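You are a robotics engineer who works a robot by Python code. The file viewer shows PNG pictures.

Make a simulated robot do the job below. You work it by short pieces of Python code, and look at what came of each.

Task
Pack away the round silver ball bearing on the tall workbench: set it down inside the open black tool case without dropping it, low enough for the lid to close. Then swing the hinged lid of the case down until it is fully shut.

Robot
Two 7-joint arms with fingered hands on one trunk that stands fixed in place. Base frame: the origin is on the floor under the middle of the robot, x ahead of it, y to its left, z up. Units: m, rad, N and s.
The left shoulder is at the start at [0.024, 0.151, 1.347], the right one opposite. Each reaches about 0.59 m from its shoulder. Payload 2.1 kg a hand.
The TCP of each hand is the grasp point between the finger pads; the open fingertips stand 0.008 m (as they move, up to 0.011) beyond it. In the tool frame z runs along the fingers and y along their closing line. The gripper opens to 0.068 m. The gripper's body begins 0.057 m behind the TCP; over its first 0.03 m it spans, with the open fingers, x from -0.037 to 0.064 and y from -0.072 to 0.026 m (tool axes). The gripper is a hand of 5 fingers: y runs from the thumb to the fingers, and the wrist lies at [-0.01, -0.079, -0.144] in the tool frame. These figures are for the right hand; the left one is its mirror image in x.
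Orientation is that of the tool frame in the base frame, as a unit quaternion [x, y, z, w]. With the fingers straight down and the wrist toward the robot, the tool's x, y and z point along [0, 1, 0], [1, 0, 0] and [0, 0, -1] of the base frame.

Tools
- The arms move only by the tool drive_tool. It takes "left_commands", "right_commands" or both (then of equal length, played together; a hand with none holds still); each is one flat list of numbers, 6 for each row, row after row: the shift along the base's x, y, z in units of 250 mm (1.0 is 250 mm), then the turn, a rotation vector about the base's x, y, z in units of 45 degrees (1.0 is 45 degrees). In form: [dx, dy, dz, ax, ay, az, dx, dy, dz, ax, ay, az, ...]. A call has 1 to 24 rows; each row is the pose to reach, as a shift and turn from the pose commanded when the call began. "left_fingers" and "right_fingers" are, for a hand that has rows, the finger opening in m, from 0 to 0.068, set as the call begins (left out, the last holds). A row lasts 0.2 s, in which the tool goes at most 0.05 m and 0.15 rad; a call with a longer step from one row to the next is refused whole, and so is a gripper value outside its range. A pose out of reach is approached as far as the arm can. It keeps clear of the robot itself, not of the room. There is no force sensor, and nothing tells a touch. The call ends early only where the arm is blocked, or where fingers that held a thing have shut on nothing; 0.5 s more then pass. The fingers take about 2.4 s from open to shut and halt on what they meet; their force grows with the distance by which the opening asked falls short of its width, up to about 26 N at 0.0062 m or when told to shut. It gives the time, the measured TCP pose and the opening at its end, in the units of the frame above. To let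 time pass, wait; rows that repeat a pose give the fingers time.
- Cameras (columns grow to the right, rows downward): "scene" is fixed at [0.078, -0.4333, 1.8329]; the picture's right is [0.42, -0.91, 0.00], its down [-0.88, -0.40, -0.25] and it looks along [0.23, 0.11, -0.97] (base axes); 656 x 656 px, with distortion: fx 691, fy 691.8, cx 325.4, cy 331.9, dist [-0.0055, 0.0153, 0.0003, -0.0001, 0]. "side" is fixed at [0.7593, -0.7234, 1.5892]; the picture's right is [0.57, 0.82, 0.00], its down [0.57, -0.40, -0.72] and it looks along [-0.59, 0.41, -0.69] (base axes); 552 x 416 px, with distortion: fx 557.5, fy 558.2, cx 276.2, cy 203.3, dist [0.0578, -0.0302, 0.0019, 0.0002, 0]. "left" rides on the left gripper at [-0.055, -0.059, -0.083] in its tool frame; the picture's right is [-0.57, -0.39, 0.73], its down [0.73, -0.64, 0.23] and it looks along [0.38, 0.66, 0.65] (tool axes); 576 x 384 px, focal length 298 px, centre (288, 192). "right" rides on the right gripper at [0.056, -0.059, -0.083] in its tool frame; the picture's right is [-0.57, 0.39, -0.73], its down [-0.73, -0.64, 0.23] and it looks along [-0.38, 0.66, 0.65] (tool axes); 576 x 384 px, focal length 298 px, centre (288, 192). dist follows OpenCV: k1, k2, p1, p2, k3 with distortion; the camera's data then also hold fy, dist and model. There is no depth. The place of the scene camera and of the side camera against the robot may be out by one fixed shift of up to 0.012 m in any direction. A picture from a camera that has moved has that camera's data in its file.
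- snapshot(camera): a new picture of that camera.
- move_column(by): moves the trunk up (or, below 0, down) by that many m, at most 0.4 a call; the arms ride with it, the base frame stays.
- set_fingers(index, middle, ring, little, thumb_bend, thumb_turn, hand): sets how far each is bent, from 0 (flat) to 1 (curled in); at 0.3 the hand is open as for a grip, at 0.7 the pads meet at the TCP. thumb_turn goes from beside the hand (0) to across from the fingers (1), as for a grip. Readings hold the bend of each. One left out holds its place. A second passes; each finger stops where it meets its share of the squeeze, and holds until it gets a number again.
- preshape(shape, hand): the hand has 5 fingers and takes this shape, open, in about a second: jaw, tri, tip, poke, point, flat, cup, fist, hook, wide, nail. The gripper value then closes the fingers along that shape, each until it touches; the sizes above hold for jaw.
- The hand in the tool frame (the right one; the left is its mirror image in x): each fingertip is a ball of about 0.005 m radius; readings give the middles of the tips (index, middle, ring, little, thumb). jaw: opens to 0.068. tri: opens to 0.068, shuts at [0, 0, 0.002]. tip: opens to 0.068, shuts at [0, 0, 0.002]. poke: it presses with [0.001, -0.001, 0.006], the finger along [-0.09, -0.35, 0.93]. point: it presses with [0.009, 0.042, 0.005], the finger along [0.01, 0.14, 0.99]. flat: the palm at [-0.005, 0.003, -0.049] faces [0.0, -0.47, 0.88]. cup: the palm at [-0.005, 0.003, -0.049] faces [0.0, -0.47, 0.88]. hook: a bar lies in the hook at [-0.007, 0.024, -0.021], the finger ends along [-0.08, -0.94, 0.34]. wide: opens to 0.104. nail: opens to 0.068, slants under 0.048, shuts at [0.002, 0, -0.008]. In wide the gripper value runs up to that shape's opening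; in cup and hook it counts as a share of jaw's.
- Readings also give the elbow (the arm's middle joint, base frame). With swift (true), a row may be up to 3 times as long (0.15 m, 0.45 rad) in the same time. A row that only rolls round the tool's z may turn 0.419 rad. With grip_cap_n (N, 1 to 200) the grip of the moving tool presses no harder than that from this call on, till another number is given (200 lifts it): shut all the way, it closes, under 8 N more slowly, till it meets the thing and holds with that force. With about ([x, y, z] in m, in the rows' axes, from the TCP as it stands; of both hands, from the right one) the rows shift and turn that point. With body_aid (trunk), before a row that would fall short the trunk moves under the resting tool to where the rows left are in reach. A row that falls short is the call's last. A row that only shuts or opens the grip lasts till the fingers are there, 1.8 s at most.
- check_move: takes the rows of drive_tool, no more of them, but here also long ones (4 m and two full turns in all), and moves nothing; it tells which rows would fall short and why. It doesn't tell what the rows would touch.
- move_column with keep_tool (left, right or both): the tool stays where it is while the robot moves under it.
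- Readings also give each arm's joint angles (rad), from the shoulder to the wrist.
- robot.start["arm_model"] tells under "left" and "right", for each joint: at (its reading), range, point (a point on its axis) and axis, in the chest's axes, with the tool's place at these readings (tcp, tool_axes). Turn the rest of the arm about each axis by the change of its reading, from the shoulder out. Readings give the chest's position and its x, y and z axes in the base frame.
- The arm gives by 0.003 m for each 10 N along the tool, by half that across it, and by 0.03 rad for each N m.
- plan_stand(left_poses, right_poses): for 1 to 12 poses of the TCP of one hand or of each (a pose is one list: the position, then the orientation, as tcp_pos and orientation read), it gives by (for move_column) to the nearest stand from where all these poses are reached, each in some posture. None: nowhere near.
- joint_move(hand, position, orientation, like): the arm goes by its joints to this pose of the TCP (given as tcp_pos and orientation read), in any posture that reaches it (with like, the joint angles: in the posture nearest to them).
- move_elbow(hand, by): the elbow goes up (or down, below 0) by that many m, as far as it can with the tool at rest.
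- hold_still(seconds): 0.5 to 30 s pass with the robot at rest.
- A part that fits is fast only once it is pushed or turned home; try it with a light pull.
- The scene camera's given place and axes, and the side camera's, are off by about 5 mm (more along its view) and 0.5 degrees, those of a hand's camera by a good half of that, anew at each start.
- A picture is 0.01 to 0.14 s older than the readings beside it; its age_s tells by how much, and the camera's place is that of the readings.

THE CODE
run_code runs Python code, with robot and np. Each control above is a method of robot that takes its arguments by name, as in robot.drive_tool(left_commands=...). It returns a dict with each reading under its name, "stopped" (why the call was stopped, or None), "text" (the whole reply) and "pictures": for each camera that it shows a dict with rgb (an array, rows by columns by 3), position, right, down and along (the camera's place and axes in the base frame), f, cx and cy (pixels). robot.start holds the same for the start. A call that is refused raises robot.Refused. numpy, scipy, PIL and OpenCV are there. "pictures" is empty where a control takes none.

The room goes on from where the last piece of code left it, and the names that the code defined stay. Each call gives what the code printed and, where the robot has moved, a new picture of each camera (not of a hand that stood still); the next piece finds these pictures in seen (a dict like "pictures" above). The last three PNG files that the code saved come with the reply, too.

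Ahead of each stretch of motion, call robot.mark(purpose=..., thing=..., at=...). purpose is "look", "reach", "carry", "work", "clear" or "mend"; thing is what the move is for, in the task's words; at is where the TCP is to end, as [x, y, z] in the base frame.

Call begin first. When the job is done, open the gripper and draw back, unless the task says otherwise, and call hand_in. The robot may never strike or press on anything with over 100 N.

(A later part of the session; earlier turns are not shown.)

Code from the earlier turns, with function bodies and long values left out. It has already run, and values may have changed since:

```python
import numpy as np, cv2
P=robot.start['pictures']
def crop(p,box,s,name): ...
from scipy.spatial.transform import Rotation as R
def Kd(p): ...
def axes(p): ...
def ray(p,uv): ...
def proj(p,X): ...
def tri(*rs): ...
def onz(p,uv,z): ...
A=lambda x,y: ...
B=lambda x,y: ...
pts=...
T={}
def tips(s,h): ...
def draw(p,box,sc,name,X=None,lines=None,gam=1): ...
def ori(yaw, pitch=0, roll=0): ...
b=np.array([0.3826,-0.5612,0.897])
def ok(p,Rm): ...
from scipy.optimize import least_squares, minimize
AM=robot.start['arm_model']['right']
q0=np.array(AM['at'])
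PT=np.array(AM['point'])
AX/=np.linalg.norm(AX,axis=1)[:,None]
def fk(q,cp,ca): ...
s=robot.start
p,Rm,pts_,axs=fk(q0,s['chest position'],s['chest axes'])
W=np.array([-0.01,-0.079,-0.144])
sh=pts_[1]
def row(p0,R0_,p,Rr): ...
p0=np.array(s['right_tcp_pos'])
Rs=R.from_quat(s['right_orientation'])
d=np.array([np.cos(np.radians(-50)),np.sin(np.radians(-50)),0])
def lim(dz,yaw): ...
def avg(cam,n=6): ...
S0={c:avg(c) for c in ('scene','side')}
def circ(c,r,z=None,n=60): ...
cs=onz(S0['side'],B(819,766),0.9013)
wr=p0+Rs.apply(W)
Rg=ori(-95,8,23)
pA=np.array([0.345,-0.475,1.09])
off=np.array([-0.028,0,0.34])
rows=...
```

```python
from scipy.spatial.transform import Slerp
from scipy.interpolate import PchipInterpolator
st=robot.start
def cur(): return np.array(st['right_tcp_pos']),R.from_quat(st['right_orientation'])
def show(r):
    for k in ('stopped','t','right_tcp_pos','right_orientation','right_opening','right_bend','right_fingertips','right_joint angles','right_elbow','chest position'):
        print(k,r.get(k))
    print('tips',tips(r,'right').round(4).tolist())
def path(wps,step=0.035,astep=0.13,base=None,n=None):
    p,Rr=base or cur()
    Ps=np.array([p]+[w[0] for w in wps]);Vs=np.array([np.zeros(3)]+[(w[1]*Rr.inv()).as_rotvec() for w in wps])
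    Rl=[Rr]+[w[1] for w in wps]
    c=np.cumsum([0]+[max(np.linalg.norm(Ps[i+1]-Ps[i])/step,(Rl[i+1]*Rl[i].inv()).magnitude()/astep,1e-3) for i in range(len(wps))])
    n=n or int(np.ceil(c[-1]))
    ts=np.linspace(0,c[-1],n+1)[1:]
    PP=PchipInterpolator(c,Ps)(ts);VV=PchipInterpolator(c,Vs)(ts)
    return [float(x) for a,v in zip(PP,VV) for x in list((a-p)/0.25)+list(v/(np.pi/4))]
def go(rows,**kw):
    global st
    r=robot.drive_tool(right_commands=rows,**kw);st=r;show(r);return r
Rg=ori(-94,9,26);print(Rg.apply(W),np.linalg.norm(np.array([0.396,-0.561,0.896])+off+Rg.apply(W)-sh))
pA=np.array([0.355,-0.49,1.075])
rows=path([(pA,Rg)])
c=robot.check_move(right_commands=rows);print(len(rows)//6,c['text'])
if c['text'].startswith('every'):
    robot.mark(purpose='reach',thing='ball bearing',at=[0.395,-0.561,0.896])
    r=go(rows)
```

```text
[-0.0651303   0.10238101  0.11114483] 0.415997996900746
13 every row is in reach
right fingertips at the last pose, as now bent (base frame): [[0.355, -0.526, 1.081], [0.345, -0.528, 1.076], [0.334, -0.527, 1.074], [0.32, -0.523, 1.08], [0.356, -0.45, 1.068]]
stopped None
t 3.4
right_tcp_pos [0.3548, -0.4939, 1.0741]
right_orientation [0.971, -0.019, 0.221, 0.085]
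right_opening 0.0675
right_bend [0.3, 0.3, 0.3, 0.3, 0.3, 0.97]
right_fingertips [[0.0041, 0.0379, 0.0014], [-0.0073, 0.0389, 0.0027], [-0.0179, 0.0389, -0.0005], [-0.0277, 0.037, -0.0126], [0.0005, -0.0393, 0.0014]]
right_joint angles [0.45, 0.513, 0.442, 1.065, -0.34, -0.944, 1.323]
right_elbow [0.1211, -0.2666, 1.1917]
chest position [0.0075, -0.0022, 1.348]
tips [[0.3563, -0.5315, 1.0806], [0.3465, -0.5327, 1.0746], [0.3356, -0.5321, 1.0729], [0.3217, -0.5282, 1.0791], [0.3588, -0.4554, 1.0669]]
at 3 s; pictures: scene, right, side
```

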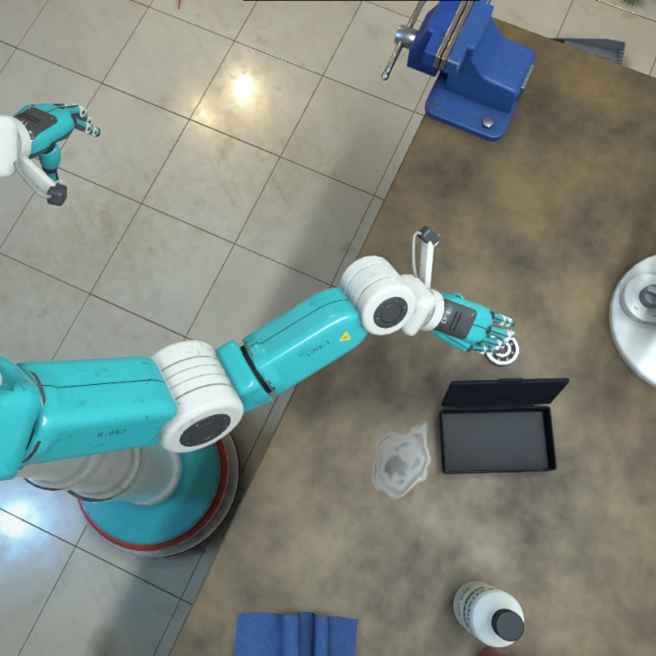

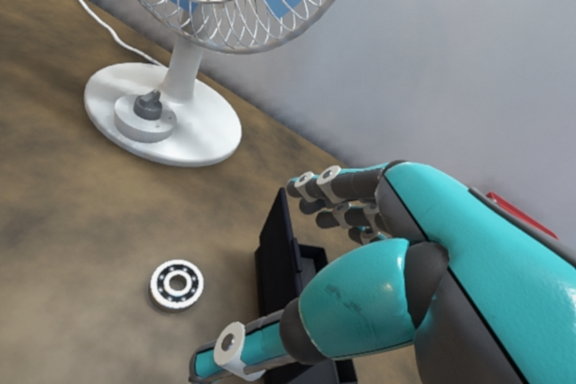

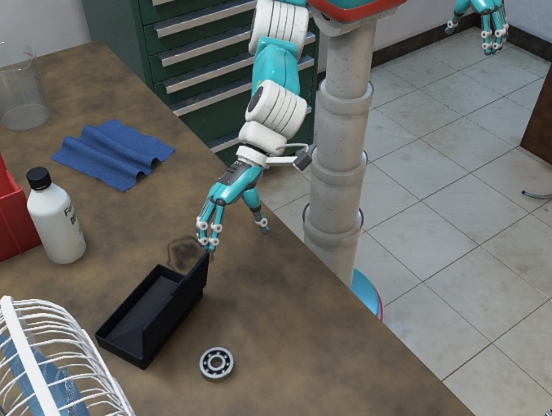

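```python
S1={c:avg(c,4) for c in ('scene','side','right')};st1=st
print(st['text'])
print(fk(np.array(st['right_joint angles']),st['chest position'],st['chest axes'])[0], Rg.as_quat())
print({k:v for k,v in S1['right'].items() if k!='rgb'})
draw(S1['scene'],(460,295,540,375),11,'a.png',tips(st,'right'))
draw(S1['side'],(185,185,285,270),10,'b.png',tips(st,'right'))
draw(S1['right'],(130,150,390,384),4,'c.png',np.vstack([tips(st,'right'),T['bearing'],T['lidtop_far'],T['rim_front_far'],T['rim_back_far'],T['tab_far'],T['tab_near']]),gam=0.7)
```

```text
t: 3.4
left_tcp_pos: [0.2974, -0.0425, 1.1766]
left_orientation: [0.706, 0.708, 0.001, -0.002]
left_opening: 0.0677
left_shape: jaw
left_bend: [0.3, 0.3, 0.3, 0.3, 0.3, 0.97]
left_fingertips: [[-0.0043, 0.0381, 0.0017], [0.0073, 0.0393, 0.0023], [0.018, 0.0392, 0.0001], [0.0283, 0.037, -0.0137], [-0.0004, -0.0379, 0.0006]]
left_joint angles: [1.059, 0.138, -1.222, 2.035, 0.463, -2.007, 1.398]
left_elbow: [0.2171, 0.1545, 1.2436]
right_tcp_pos: [0.3548, -0.4939, 1.0741]
right_orientation: [0.971, -0.019, 0.221, 0.085]
right_opening: 0.0675
right_shape: jaw
right_bend: [0.3, 0.3, 0.3, 0.3, 0.3, 0.97]
right_fingertips: [[0.0041, 0.0379, 0.0014], [-0.0073, 0.0389, 0.0027], [-0.0179, 0.0389, -0.0005], [-0.0277, 0.037, -0.0126], [0.0005, -0.0393, 0.0014]]
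right_joint angles: [0.45, 0.513, 0.442, 1.065, -0.34, -0.944, 1.323]
right_elbow: [0.1211, -0.2666, 1.1917]
right joints allow a turn about the tool's z of: [0.698, -1.047]
trunk travel left (down, up): [-0.586, 0.318]
chest position: [0.0075, -0.0022, 1.348]
chest axes: [[0.9998, 0.0001, -0.0193], [0.0, 1.0, 0.002], [0.0193, -0.002, 0.9998]]
[ 0.35153289 -0.49058206  1.07778522] [ 0.97139063 -0.01626149  0.22145299  0.0842281 ]
{'position': array([ 0.3732, -0.4199,  1.1638]), 'right': array([-0.8497, -0.255 ,  0.4615]), 'down': array([-0.5147,  0.5905, -0.6215]), 'along': array([-0.1141, -0.7657, -0.6331]), 'f': 297.5, 'cx': 288.0, 'cy': 192.0, 'age_s': 0.038}
at 3 s; pictures: a.png, b.png, c.png
```

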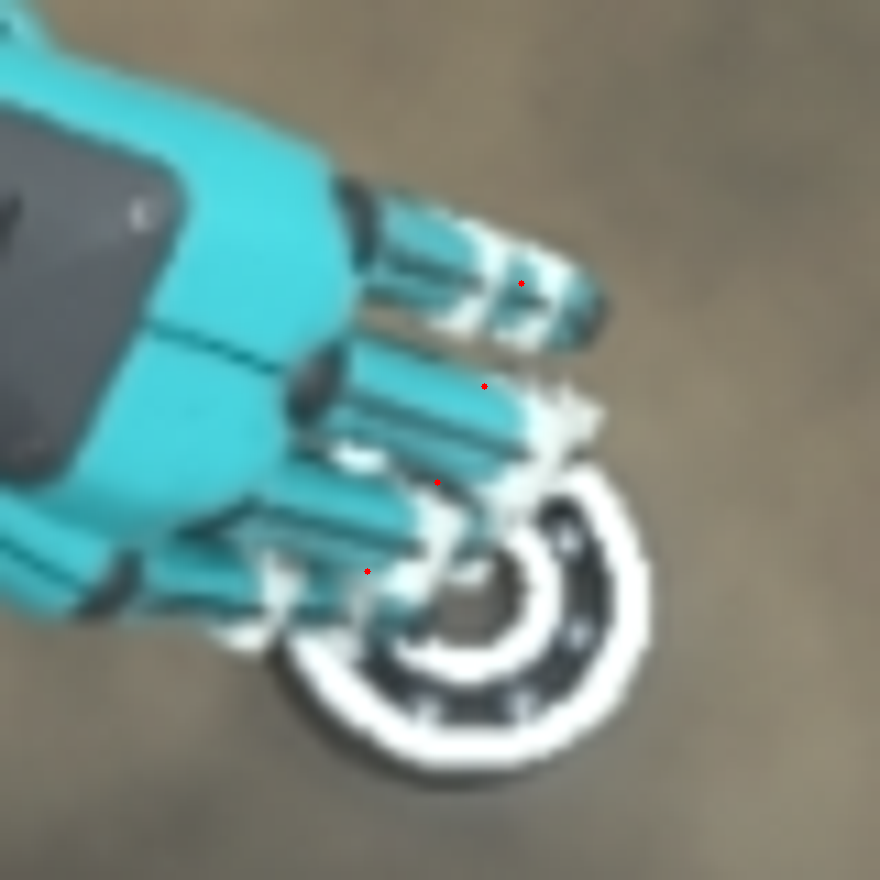

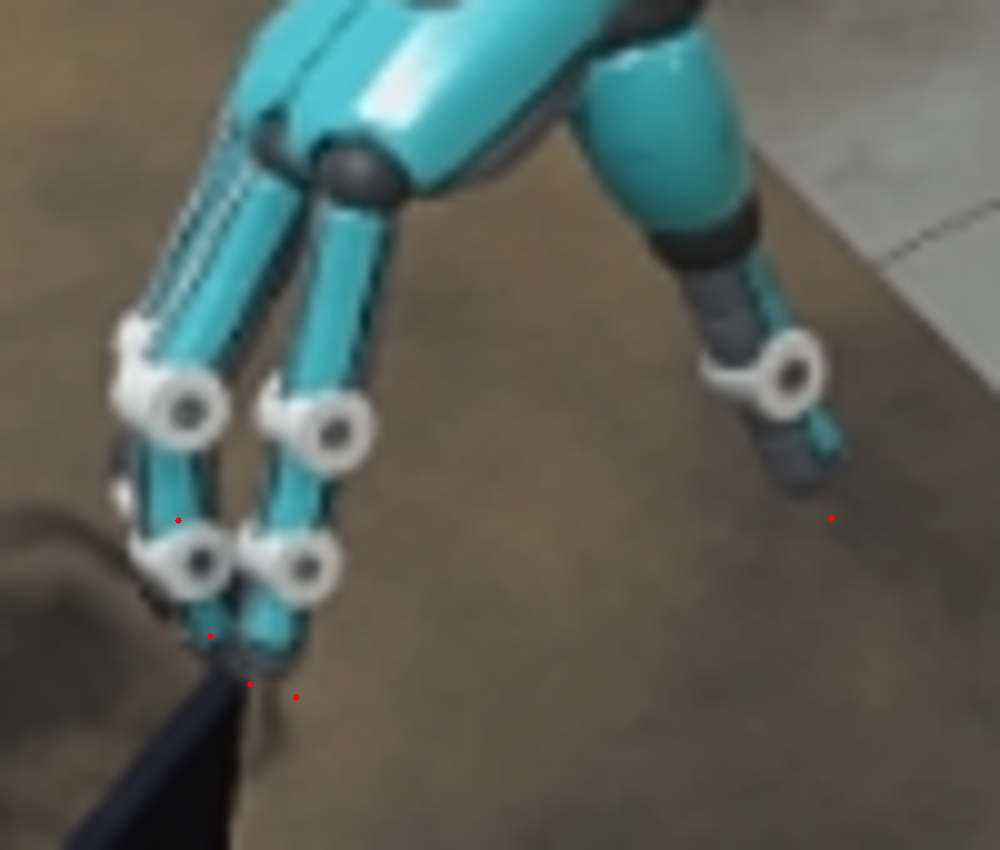

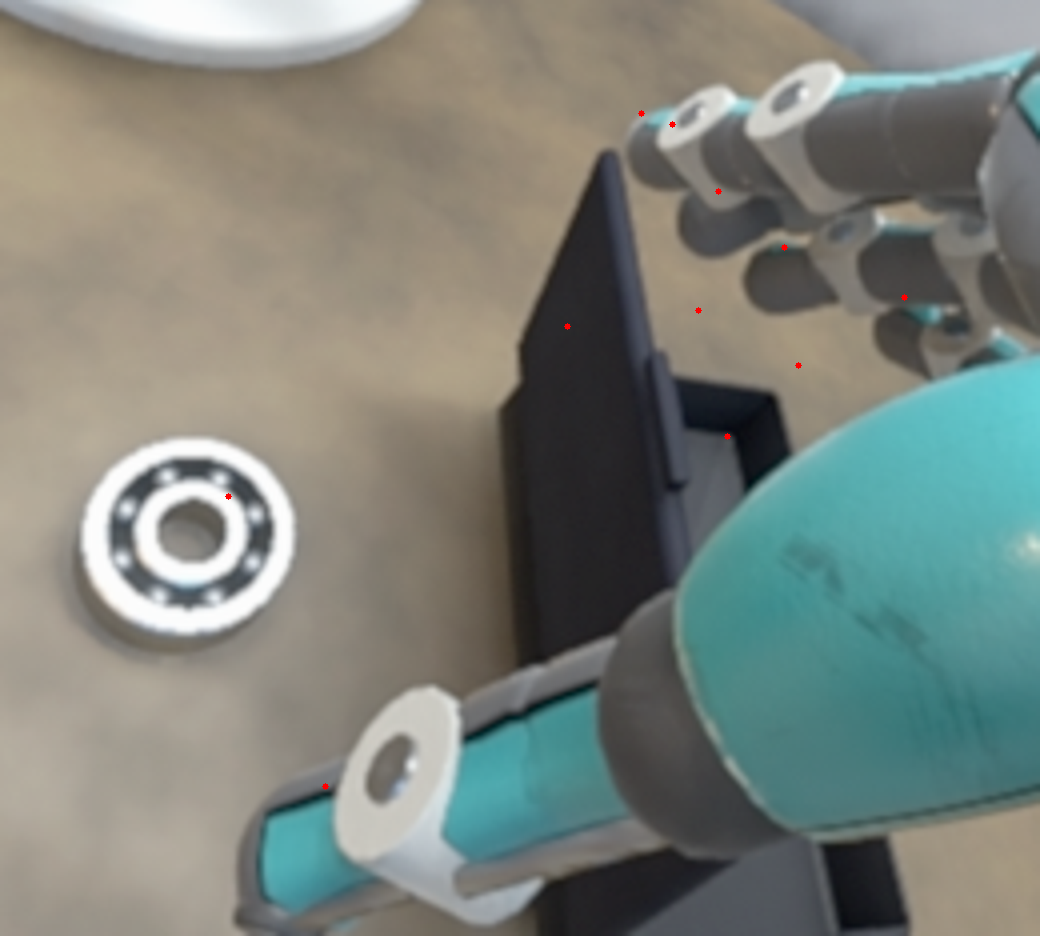

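```python
def Z(box,sc): return lambda x,y:(box[0]+x/sc-.5,box[1]+y/sc-.5)
obs=[] # (cam name, pic, point name or xyz, uv, sigma px)
for k,(a,b_) in pts.items():
    obs+= [('scene',P['scene'],k,A(*a),0.6),('side',P['side'],k,B(*b_),0.6)]
z=Z((130,150),4);tp=tips(st1,'right')
for k,uv in {'bearing':(190,534),'lidtop_far':(608,152),'rim_front_far':(776,394),'tab_far':(658,354),'tab_near':(678,484)}.items(): obs.append(('right',S1['right'],k,z(*uv),1.0))
for i,uv in enumerate([(662,155),(712,222),(778,280),(905,342),(305,865)]): obs.append(('right',S1['right'],tp[i],z(*uv),2.0 if i<4 else 3.5))
z=Z((460,295),11);obs.append(('scene',S1['scene'],tp[0],z(565,310),1.0))
z=Z((185,185),10);obs+=[('side',S1['side'],tp[0],z(266,640),0.8),('side',S1['side'],tp[4],z(800,458),0.8)]
z=Z((270,30),9);tp0=tips(robot.start,'right');obs+=[('side',P['side'],tp0[4],z(250,510),1.),('side',P['side'],tp0[1],z(503,748),1.),('side',P['side'],tp0[2],z(457,753),1.)]
cams=['scene','side','right']
def corr(name,p,x):
    i=cams.index(name)*6;Ax=axes(p);q=dict(p)
    q['position']=np.array(p['position'])+Ax@x[i:i+3]+(x[18:21] if name!='right' else 0)
    An=Ax@R.from_rotvec(x[i+3:i+6]).as_matrix();q['right'],q['down'],q['along']=An.T
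    return q
def BA():
    global XC,TT
    names=sorted({o[2] for o in obs if isinstance(o[2],str)})
    def res(x):
        r=[]
        for c,p,k,uv,sg in obs:
            X=x[21+3*names.index(k):24+3*names.index(k)] if isinstance(k,str) else k
            r+=list((proj(corr(c,p,x),X)[0]-uv)/sg)
        sig=[.004,.004,.007,.006,.006,.006]*2+[.002,.002,.003,.004,.004,.004]+[.006]*3
        return np.array(r+list(x[:21]/sig))
    x0=np.concatenate([np.zeros(21)]+[T[k] for k in names])
    sol=least_squares(res,x0,x_scale=0.005,diff_step=None,loss='soft_l1',f_scale=2);XC=sol.x
    C=np.sqrt(np.diag(np.linalg.inv(sol.jac.T@sol.jac)))
    TT={k:XC[21+3*i:24+3*i] for i,k in enumerate(names)}
    print(XC[:21].round(4));
    for i,k in enumerate(names): print(k,TT[k].round(4),C[21+3*i:24+3*i].round(4))
    print(res(XC).round(1))
BA()
r=robot.move_column(by=-0.33,keep_tool='right');st=r;show(r)
```

```text
[-0.0001  0.001   0.0024  0.0015 -0.003   0.0006  0.0017  0.0014 -0.0023
 -0.0018  0.0004  0.0052  0.0009 -0.0037  0.0031  0.0015 -0.0008 -0.0007
  0.0034  0.0005 -0.0036]
bearing [ 0.3865 -0.5593  0.8914] [0.0009 0.0011 0.0023]
lidtop_far [ 0.3509 -0.6332  0.9929] [0.0008 0.0012 0.0014]
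lidtop_near [ 0.2878 -0.5047  0.9933] [0.001  0.0009 0.0018]
rim_back_far [ 0.3318 -0.6429  0.9082] [0.0011 0.0015 0.0024]
rim_front_far [ 0.2596 -0.6784  0.9075] [0.0013 0.0017 0.0023]
rim_front_near [ 0.1954 -0.5495  0.9075] [0.0016 0.0012 0.0028]
tab_far [ 0.3259 -0.5807  0.9993] [0.0008 0.001  0.0014]
tab_near [ 0.3141 -0.5565  0.9989] [0.0008 0.0009 0.0014]
[ 0.  -0.2 -0.1  0.1  0.3  0.3  0.5 -0.1  0.2  0.4  0.2 -0.1 -0.1 -0.1
 -0.2  0.  -0.2  0.1 -0.2 -0.2 -0.8 -0.7 -1.2  0.1  0.4  0.1  0.6  0.2
  0.7  0.5  0.7 -0.3  0.2  0.2 -0.3 -0.1 -0.5 -0.2 -0.2  0.1  0.4  0.2
  0.4  0.2  0.2  0.2  0.3  0.1 -0.3 -1.1 -0.2 -0.4 -1.  -0.5 -0.3  0.2
 -0.1  0.6  0.4  0.2 -0.1 -0.4 -0.5 -0.3 -0.   0.3  0.3  0.2 -0.5  0.1
  0.4  0.4 -0.3 -0.3  0.1  0.9  0.5 -1.8  1.   0.4 -0.2 -0.2  0.6  0.1
 -0.6]
stopped None
t 8.8
right_tcp_pos [0.354, -0.4927, 1.0749]
right_orientation [0.971, -0.018, 0.221, 0.084]
right_opening 0.0675
right_bend [0.3, 0.3, 0.3, 0.3, 0.3, 0.97]
right_fingertips [[0.0041, 0.0379, 0.0014], [-0.0073, 0.0389, 0.0027], [-0.0179, 0.0389, -0.0005], [-0.0277, 0.037, -0.0126], [0.0005, -0.0393, 0.0014]]
right_joint angles [1.562, 0.836, 0.019, 1.203, -0.225, -1.808, 0.815]
right_elbow [0.1974, -0.314, 1.0201]
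chest position [0.0333, -0.0022, 1.0177]
tips [[0.3556, -0.5303, 1.0813], [0.3458, -0.5315, 1.0754], [0.3348, -0.531, 1.0736], [0.321, -0.5271, 1.0799], [0.3579, -0.4542, 1.0678]]
at 9 s; pictures: scene, left, side
```

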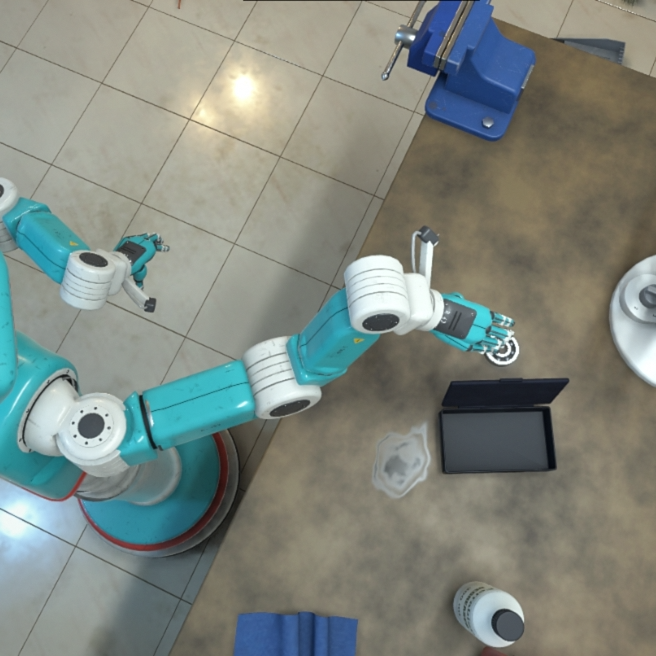

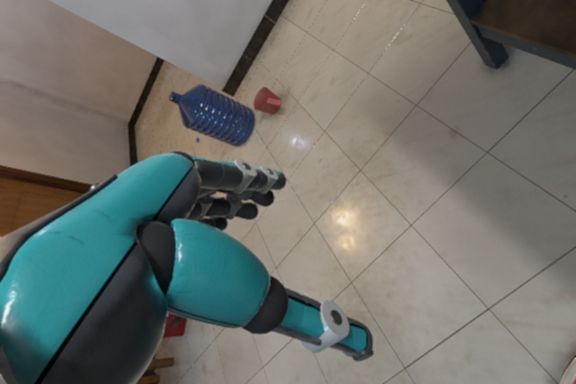

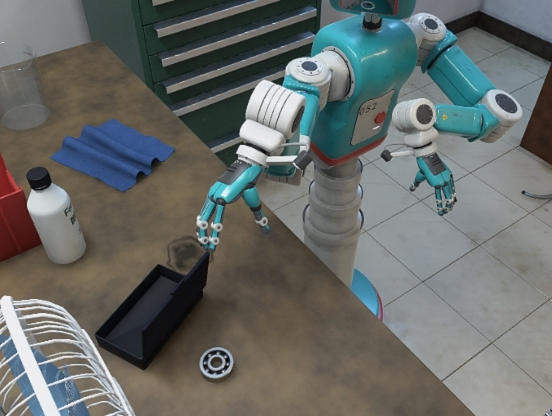

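```python
Rg=ori(-97,8,25)
def shoulder(): return fk(np.array(st['right_joint angles']),st['chest position'],st['chest axes'])[2][1]
G=np.array([0.392,-0.560,0.891]);print(shoulder(),np.linalg.norm(G+Rg.apply(W)-shoulder()))
wps=[(np.array([0.388,-0.507,1.0]),Rg),(np.array([0.393,-0.532,0.945]),Rg),(np.array([0.393,-0.552,0.918]),Rg)]
c=robot.check_move(right_commands=path(wps+[(G,Rg)],step=0.025));print(c['text'])
if c['text'].startswith('every'):
    r=go(path(wps,step=0.025))
```

```text
[ 0.05011151 -0.15069598  1.01558276] 0.41750159589893476
every row is in reach
right fingertips at the last pose, as now bent (base frame): [[0.391, -0.596, 0.897], [0.381, -0.597, 0.891], [0.37, -0.595, 0.89], [0.356, -0.591, 0.897], [0.396, -0.52, 0.885]]
stopped None
t 11.6
right_tcp_pos [0.3921, -0.5482, 0.9186]
right_orientation [0.973, -0.042, 0.211, 0.083]
right_opening 0.0675
right_bend [0.3, 0.3, 0.3, 0.3, 0.3, 0.97]
right_fingertips [[0.0041, 0.0379, 0.0014], [-0.0073, 0.0389, 0.0027], [-0.0179, 0.0389, -0.0005], [-0.0277, 0.037, -0.0126], [0.0005, -0.0393, 0.0014]]
right_joint angles [1.192, 0.82, 0.173, 0.829, -0.197, -1.25, 1.061]
right_elbow [0.1853, -0.3126, 0.9657]
chest position [0.0333, -0.0023, 1.0177]
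tips [[0.392, -0.5859, 0.9245], [0.382, -0.5866, 0.9187], [0.3711, -0.5855, 0.9172], [0.3576, -0.581, 0.9237], [0.3977, -0.5099, 0.9119]]
at 12 s; pictures: scene, right, side
```

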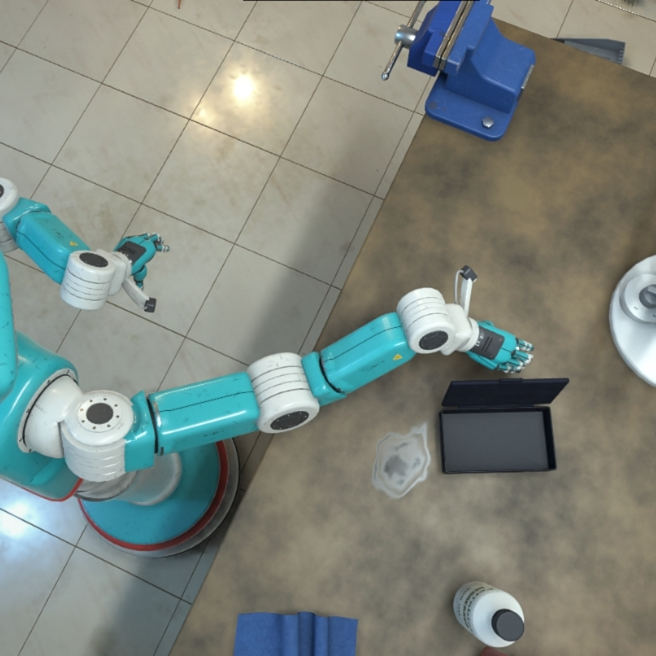

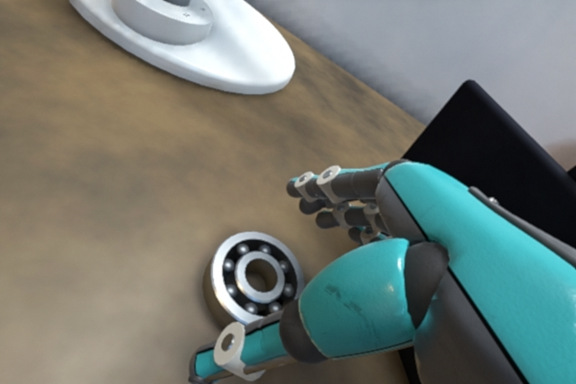

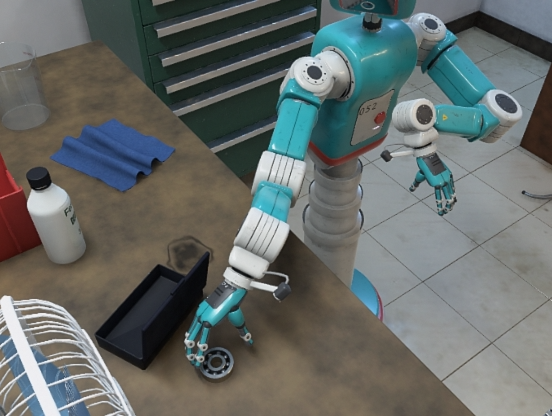

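```python
S2={c:avg(c,4) for c in ('scene','side','right')};st2=st
print(fk(np.array(st['right_joint angles']),st['chest position'],st['chest axes'])[0])
bb=TT['bearing'];L=[circ(bb,0.0235),circ(bb,0.0235,bb[2]-0.013)]
X=np.vstack([tips(st,'right'),bb,TT['lidtop_far']])
draw(corr('scene',S2['scene'],XC),(470,310,550,390),11,'a.png',X,L)
draw(corr('side',S2['side'],XC),(175,300,270,390),10,'b.png',X,L,gam=0.7)
draw(corr('right',S2['right'],XC),(170,150,390,384),5,'c.png',X,L,gam=0.7)
```

```text
[ 0.38879639 -0.5463119   0.92135235]
at 12 s; pictures: a.png, b.png, c.png
```

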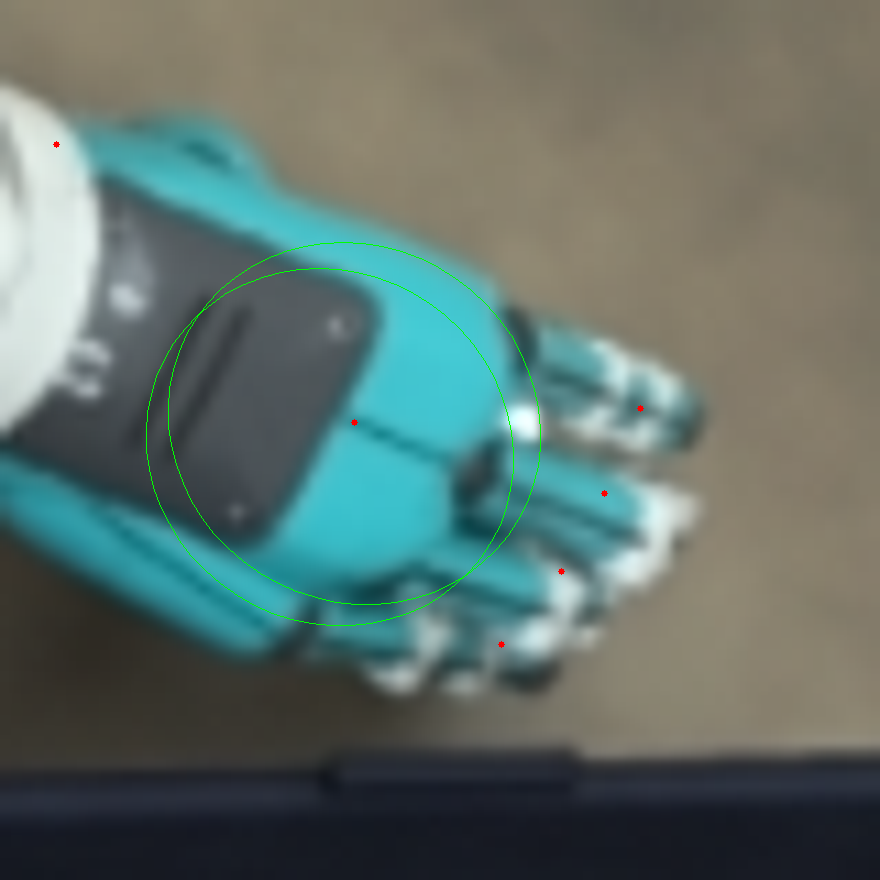

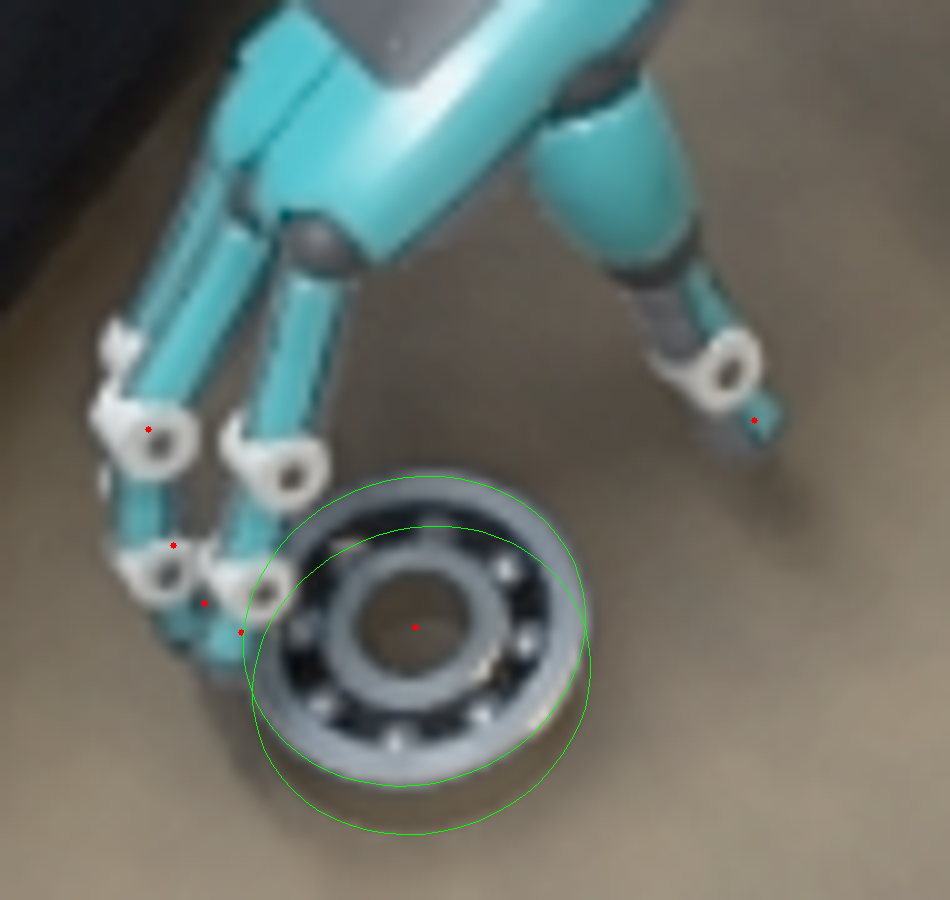

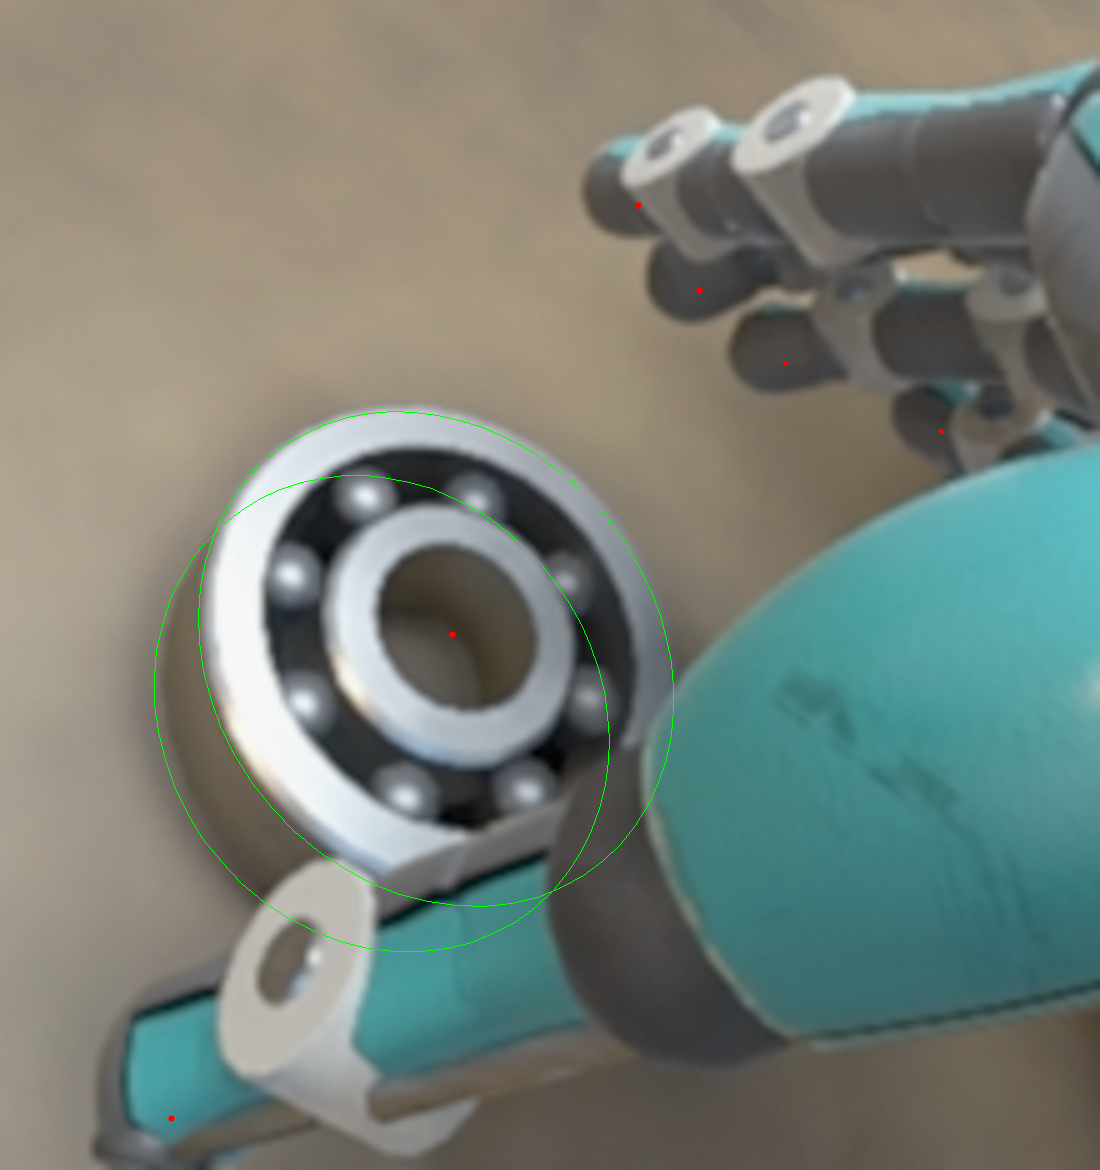

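```python
p,Rr=cur()
base=(p+np.array([0,-0.002,0]),Rg)
G=np.array([0.3897,-0.5598,0.891])
r=go(path([(np.array([0.3903,-0.559,0.907]),Rg),(G,Rg)],step=0.009,base=base))
S3={c:avg(c,3) for c in ('side','right')}
X=np.vstack([tips(st,'right'),bb]);sh_=tips(st,'right').copy();sh_[:,2]=0.8784
draw(corr('side',S3['side'],XC),(175,305,270,395),10,'b.png',X,L,gam=0.7)
draw(corr('right',S3['right'],XC),(170,150,390,384),4,'c.png',X,L,gam=0.7)
```

```text
stopped None
t 13.0
right_tcp_pos [0.3909, -0.5602, 0.8921]
right_orientation [0.973, -0.042, 0.211, 0.083]
right_opening 0.0675
right_bend [0.3, 0.3, 0.3, 0.3, 0.3, 0.97]
right_fingertips [[0.0041, 0.0379, 0.0014], [-0.0073, 0.0389, 0.0027], [-0.0179, 0.0389, -0.0005], [-0.0277, 0.037, -0.0126], [0.0005, -0.0393, 0.0014]]
right_joint angles [1.173, 0.827, 0.182, 0.71, -0.195, -1.121, 1.087]
right_elbow [0.1861, -0.3144, 0.9614]
chest position [0.0333, -0.0024, 1.0177]
tips [[0.3908, -0.5979, 0.898], [0.3808, -0.5986, 0.8922], [0.3699, -0.5975, 0.8907], [0.3564, -0.593, 0.8972], [0.3965, -0.5219, 0.8854]]
at 13 s; pictures: scene, right, side, b.png, c.png
```

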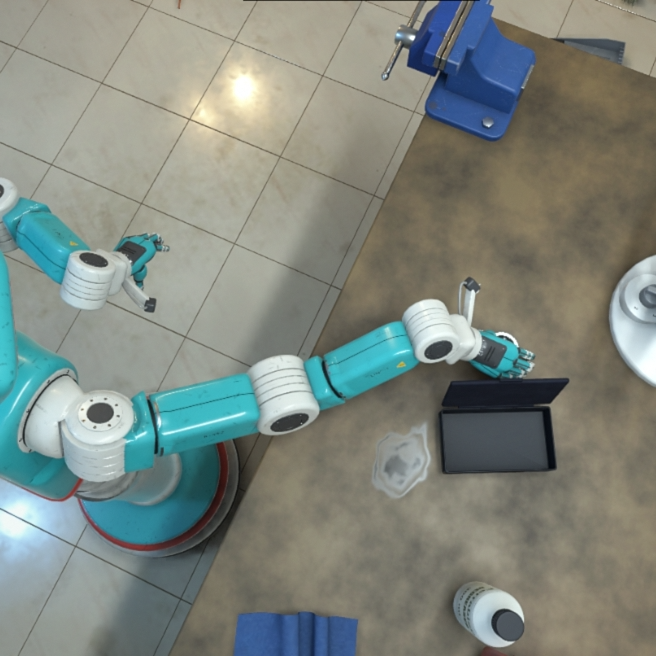

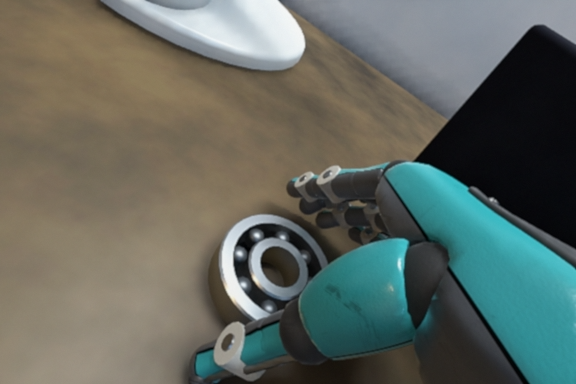

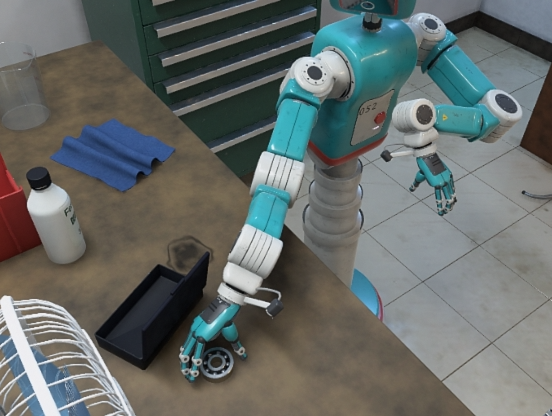

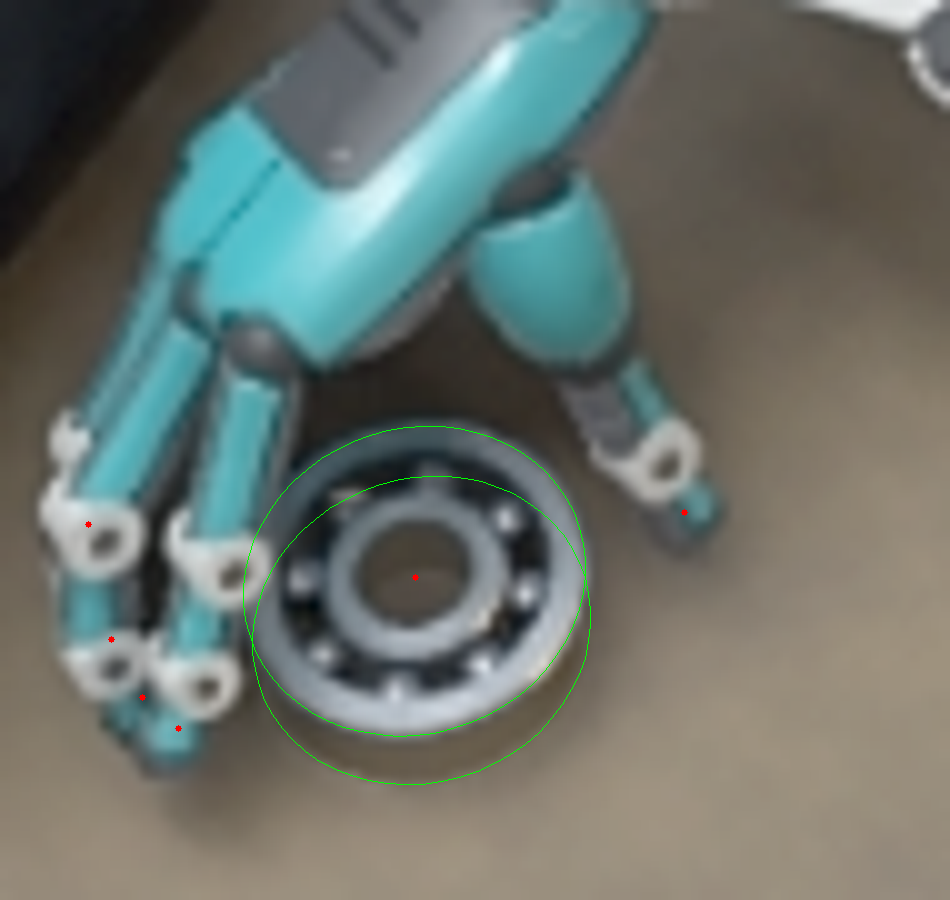

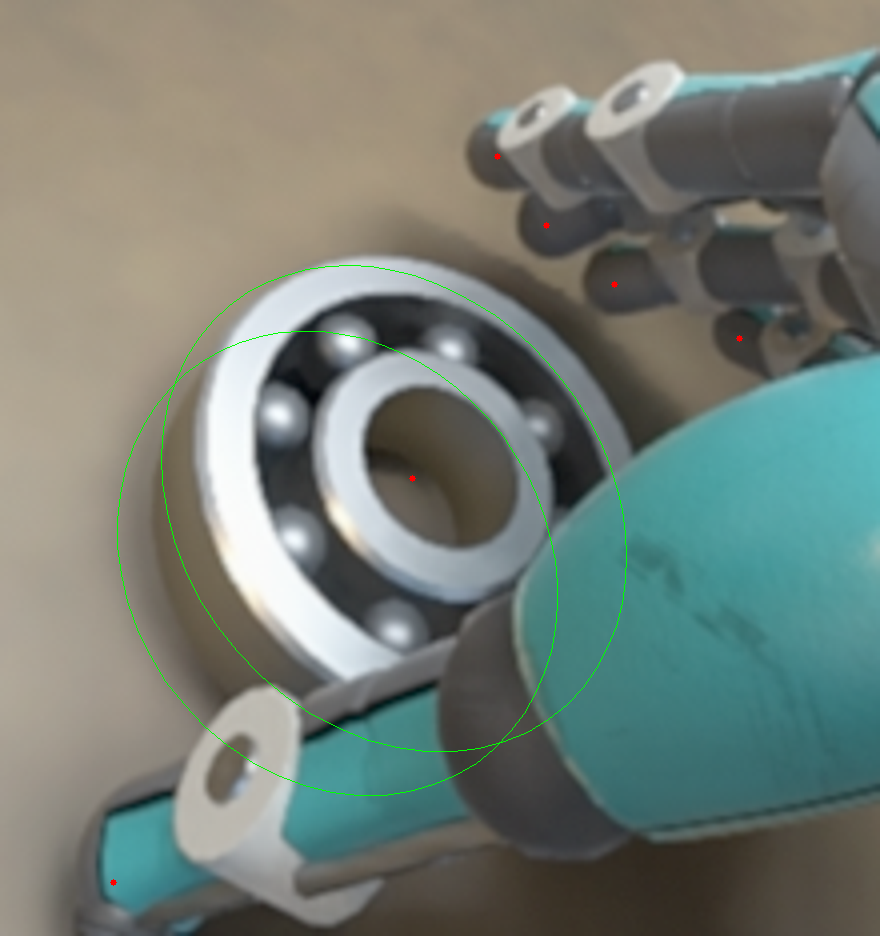

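```python
r=go([0.]*6,right_fingers=0.034,grip_cap_n=12)
S4={c:avg(c,3) for c in ('side','right')};st4=st
X=np.vstack([tips(st,'right'),bb])
draw(corr('side',S4['side'],XC),(175,305,270,395),10,'b.png',X,L,gam=0.7)
draw(corr('right',S4['right'],XC),(170,150,390,384),4,'c.png',X,None,gam=0.7)
```

```text
stopped None
t 14.5
right_tcp_pos [0.3909, -0.5602, 0.8921]
right_orientation [0.973, -0.042, 0.211, 0.083]
right_opening 0.0373
right_bend [0.47, 0.45, 0.48, 0.53, 0.5, 0.99]
right_fingertips [[0.0043, 0.0239, 0.0028], [-0.008, 0.0255, 0.0021], [-0.0194, 0.0236, -0.0003], [-0.029, 0.0211, -0.0091], [0.0005, -0.0264, 0.0022]]
right_joint angles [1.173, 0.827, 0.182, 0.71, -0.195, -1.122, 1.087]
right_elbow [0.1861, -0.3144, 0.9614]
chest position [0.0334, -0.0023, 1.0177]
tips [[0.3931, -0.5844, 0.8948], [0.3815, -0.5853, 0.8905], [0.3704, -0.5824, 0.8877], [0.3584, -0.5779, 0.8912], [0.3953, -0.5347, 0.8865]]
at 14 s; pictures: scene, right, side, b.png, c.png
```

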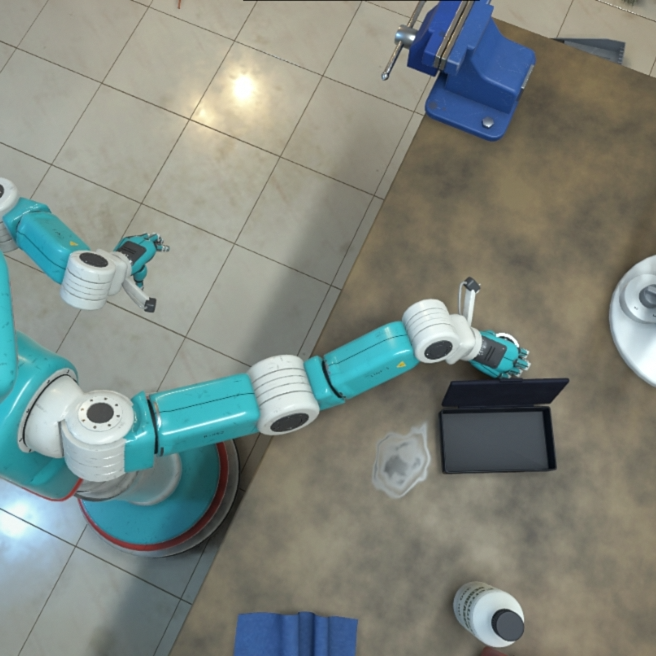

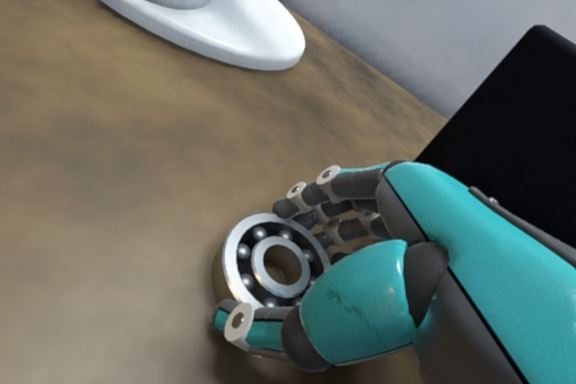

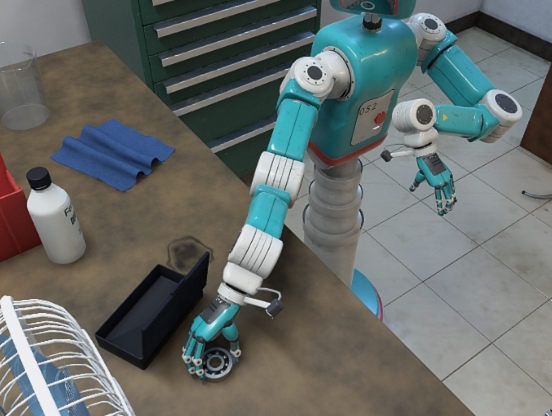

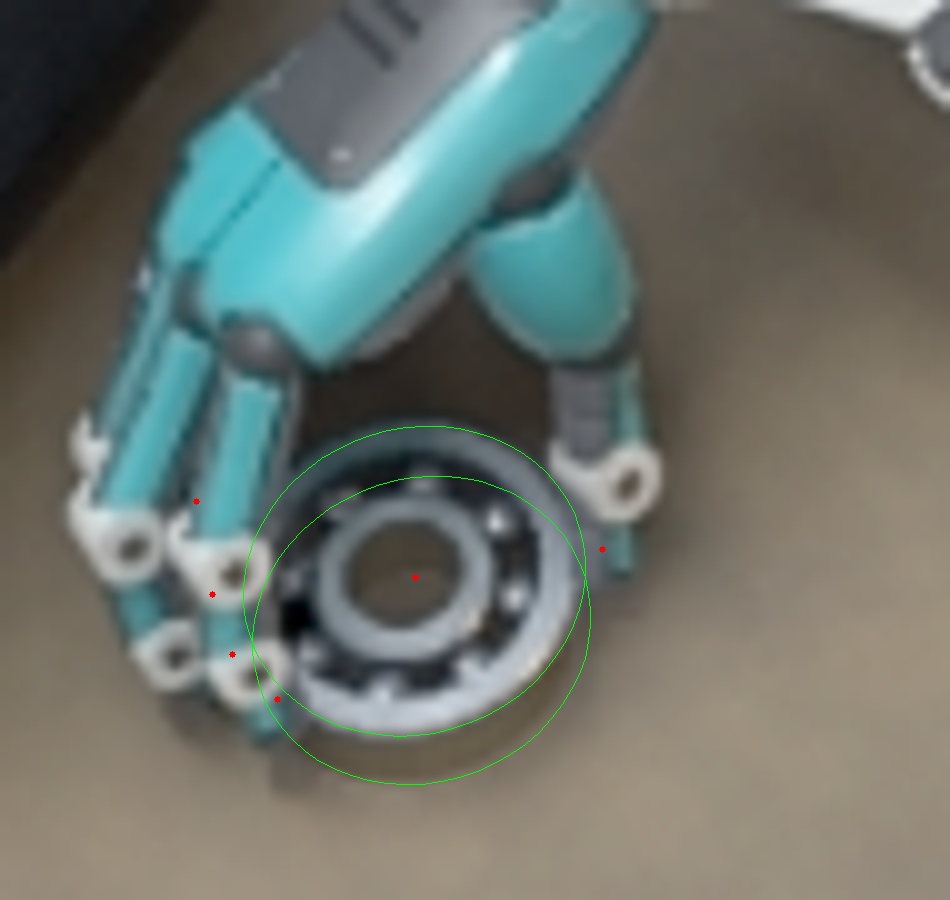

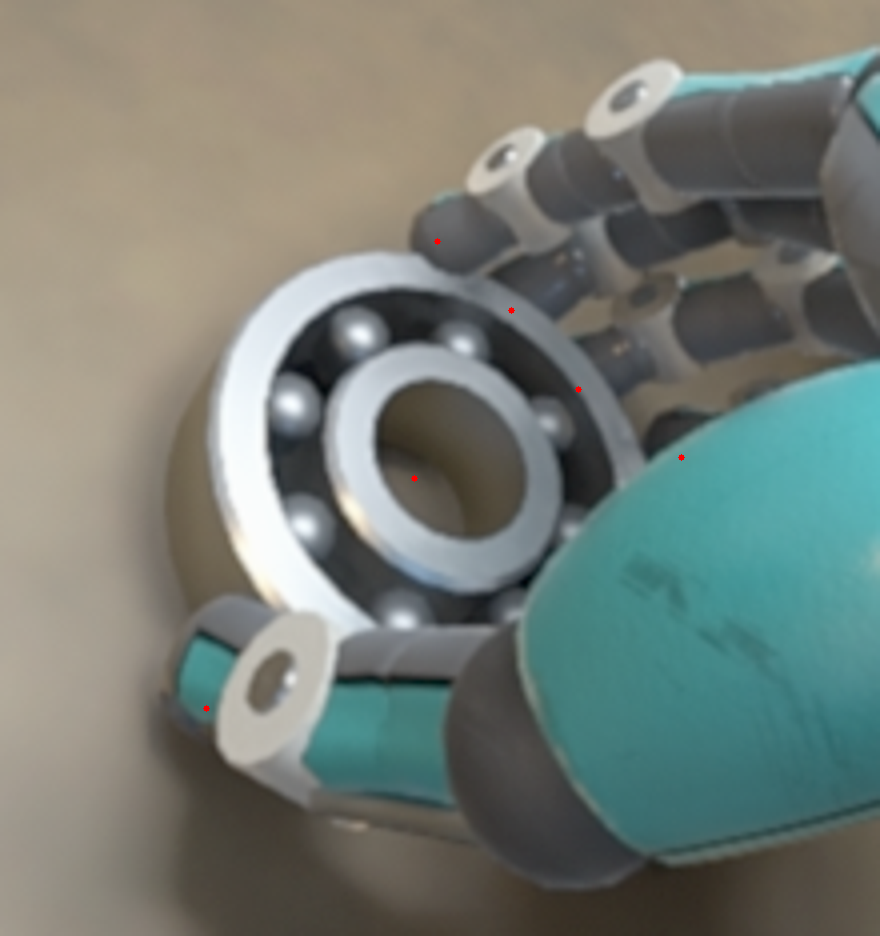

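```python
u=TT['rim_front_far']-TT['rim_front_near'];u[2]=0;Lc=np.linalg.norm(u);u/=Lc;v=np.array([-u[1],u[0],0]);ez=np.array([0,0,1.])
O=TT['rim_front_near'].copy();O[2]=0
def C(a,b_,z): return O+a*u+b_*v+z*ez
def toC(X): X=np.atleast_2d(X)-O;return np.stack([X@u,X@v,X[:,2]],1).round(4)
for k in TT: print(k,toC(TT[k]))
print(np.degrees(np.arctan2(u[1],u[0])),C(0.065,0.043,0.896))
robot.mark(purpose='carry',thing='ball bearing',at=[float(x) for x in C(0.062,0.046,0.896)])
cmd=(G.copy(),Rg)
def mv(wps,**kw):
    global cmd
    pk={k:kw.pop(k) for k in ('step','astep','n') if k in kw}
    rows=path(wps,base=cmd,**pk)
    c=robot.check_move(right_commands=rows)
    if not c['text'].startswith('every'): print('NOT MOVED',c['text']);return None
    r=go(rows,**kw);cmd=(np.array(wps[-1][0]),wps[-1][1]);print('cmd',cmd[0].round(4));return r
r=mv([(G+[0,0.001,0.008],Rg),(G+[0.001,0.008,0.022],Rg)],step=0.008)
S5={c:avg(c,2) for c in ('side','right')}
draw(corr('right',S5['right'],XC),(170,150,390,384),4,'c.png',tips(st,'right'),None,gam=0.7)
draw(corr('side',S5['side'],XC),(175,300,270,390),10,'b.png',tips(st,'right'),L,gam=0.7)
```

```text
bearing [[0.0939 0.1667 0.8914]]
lidtop_far [[0.1443 0.1018 0.9929]]
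lidtop_near [[0.0011 0.1026 0.9933]]
rim_back_far [[0.1444 0.0805 0.9082]]
rim_front_far [[ 0.144  -0.      0.9075]]
rim_front_near [[0.     0.     0.9075]]
tab_far [[0.0861 0.1029 0.9993]]
tab_near [[0.0592 0.1031 0.9989]]
-63.52440766297549 [ 0.2628898  -0.58852048  0.896     ]
stopped None
t 15.5
right_tcp_pos [0.3904, -0.5518, 0.9146]
right_orientation [0.973, -0.042, 0.21, 0.083]
right_opening 0.0372
right_bend [0.52, 0.44, 0.47, 0.53, 0.49, 1.0]
right_fingertips [[0.004, 0.0195, 0.0023], [-0.0077, 0.0267, 0.0027], [-0.0179, 0.0251, 0.0005], [-0.029, 0.0211, -0.0091], [-0.001, -0.0256, 0.0022]]
right_joint angles [1.182, 0.824, 0.182, 0.813, -0.194, -1.229, 1.063]
right_elbow [0.185, -0.3149, 0.966]
chest position [0.0335, -0.0026, 1.0176]
tips [[0.3927, -0.5716, 0.917], [0.3814, -0.5782, 0.9128], [0.3714, -0.5757, 0.9103], [0.3579, -0.5695, 0.9137], [0.3934, -0.527, 0.9085]]
cmd [ 0.3907 -0.5518  0.913 ]
at 16 s; pictures: scene, right, side, c.png, b.png
```

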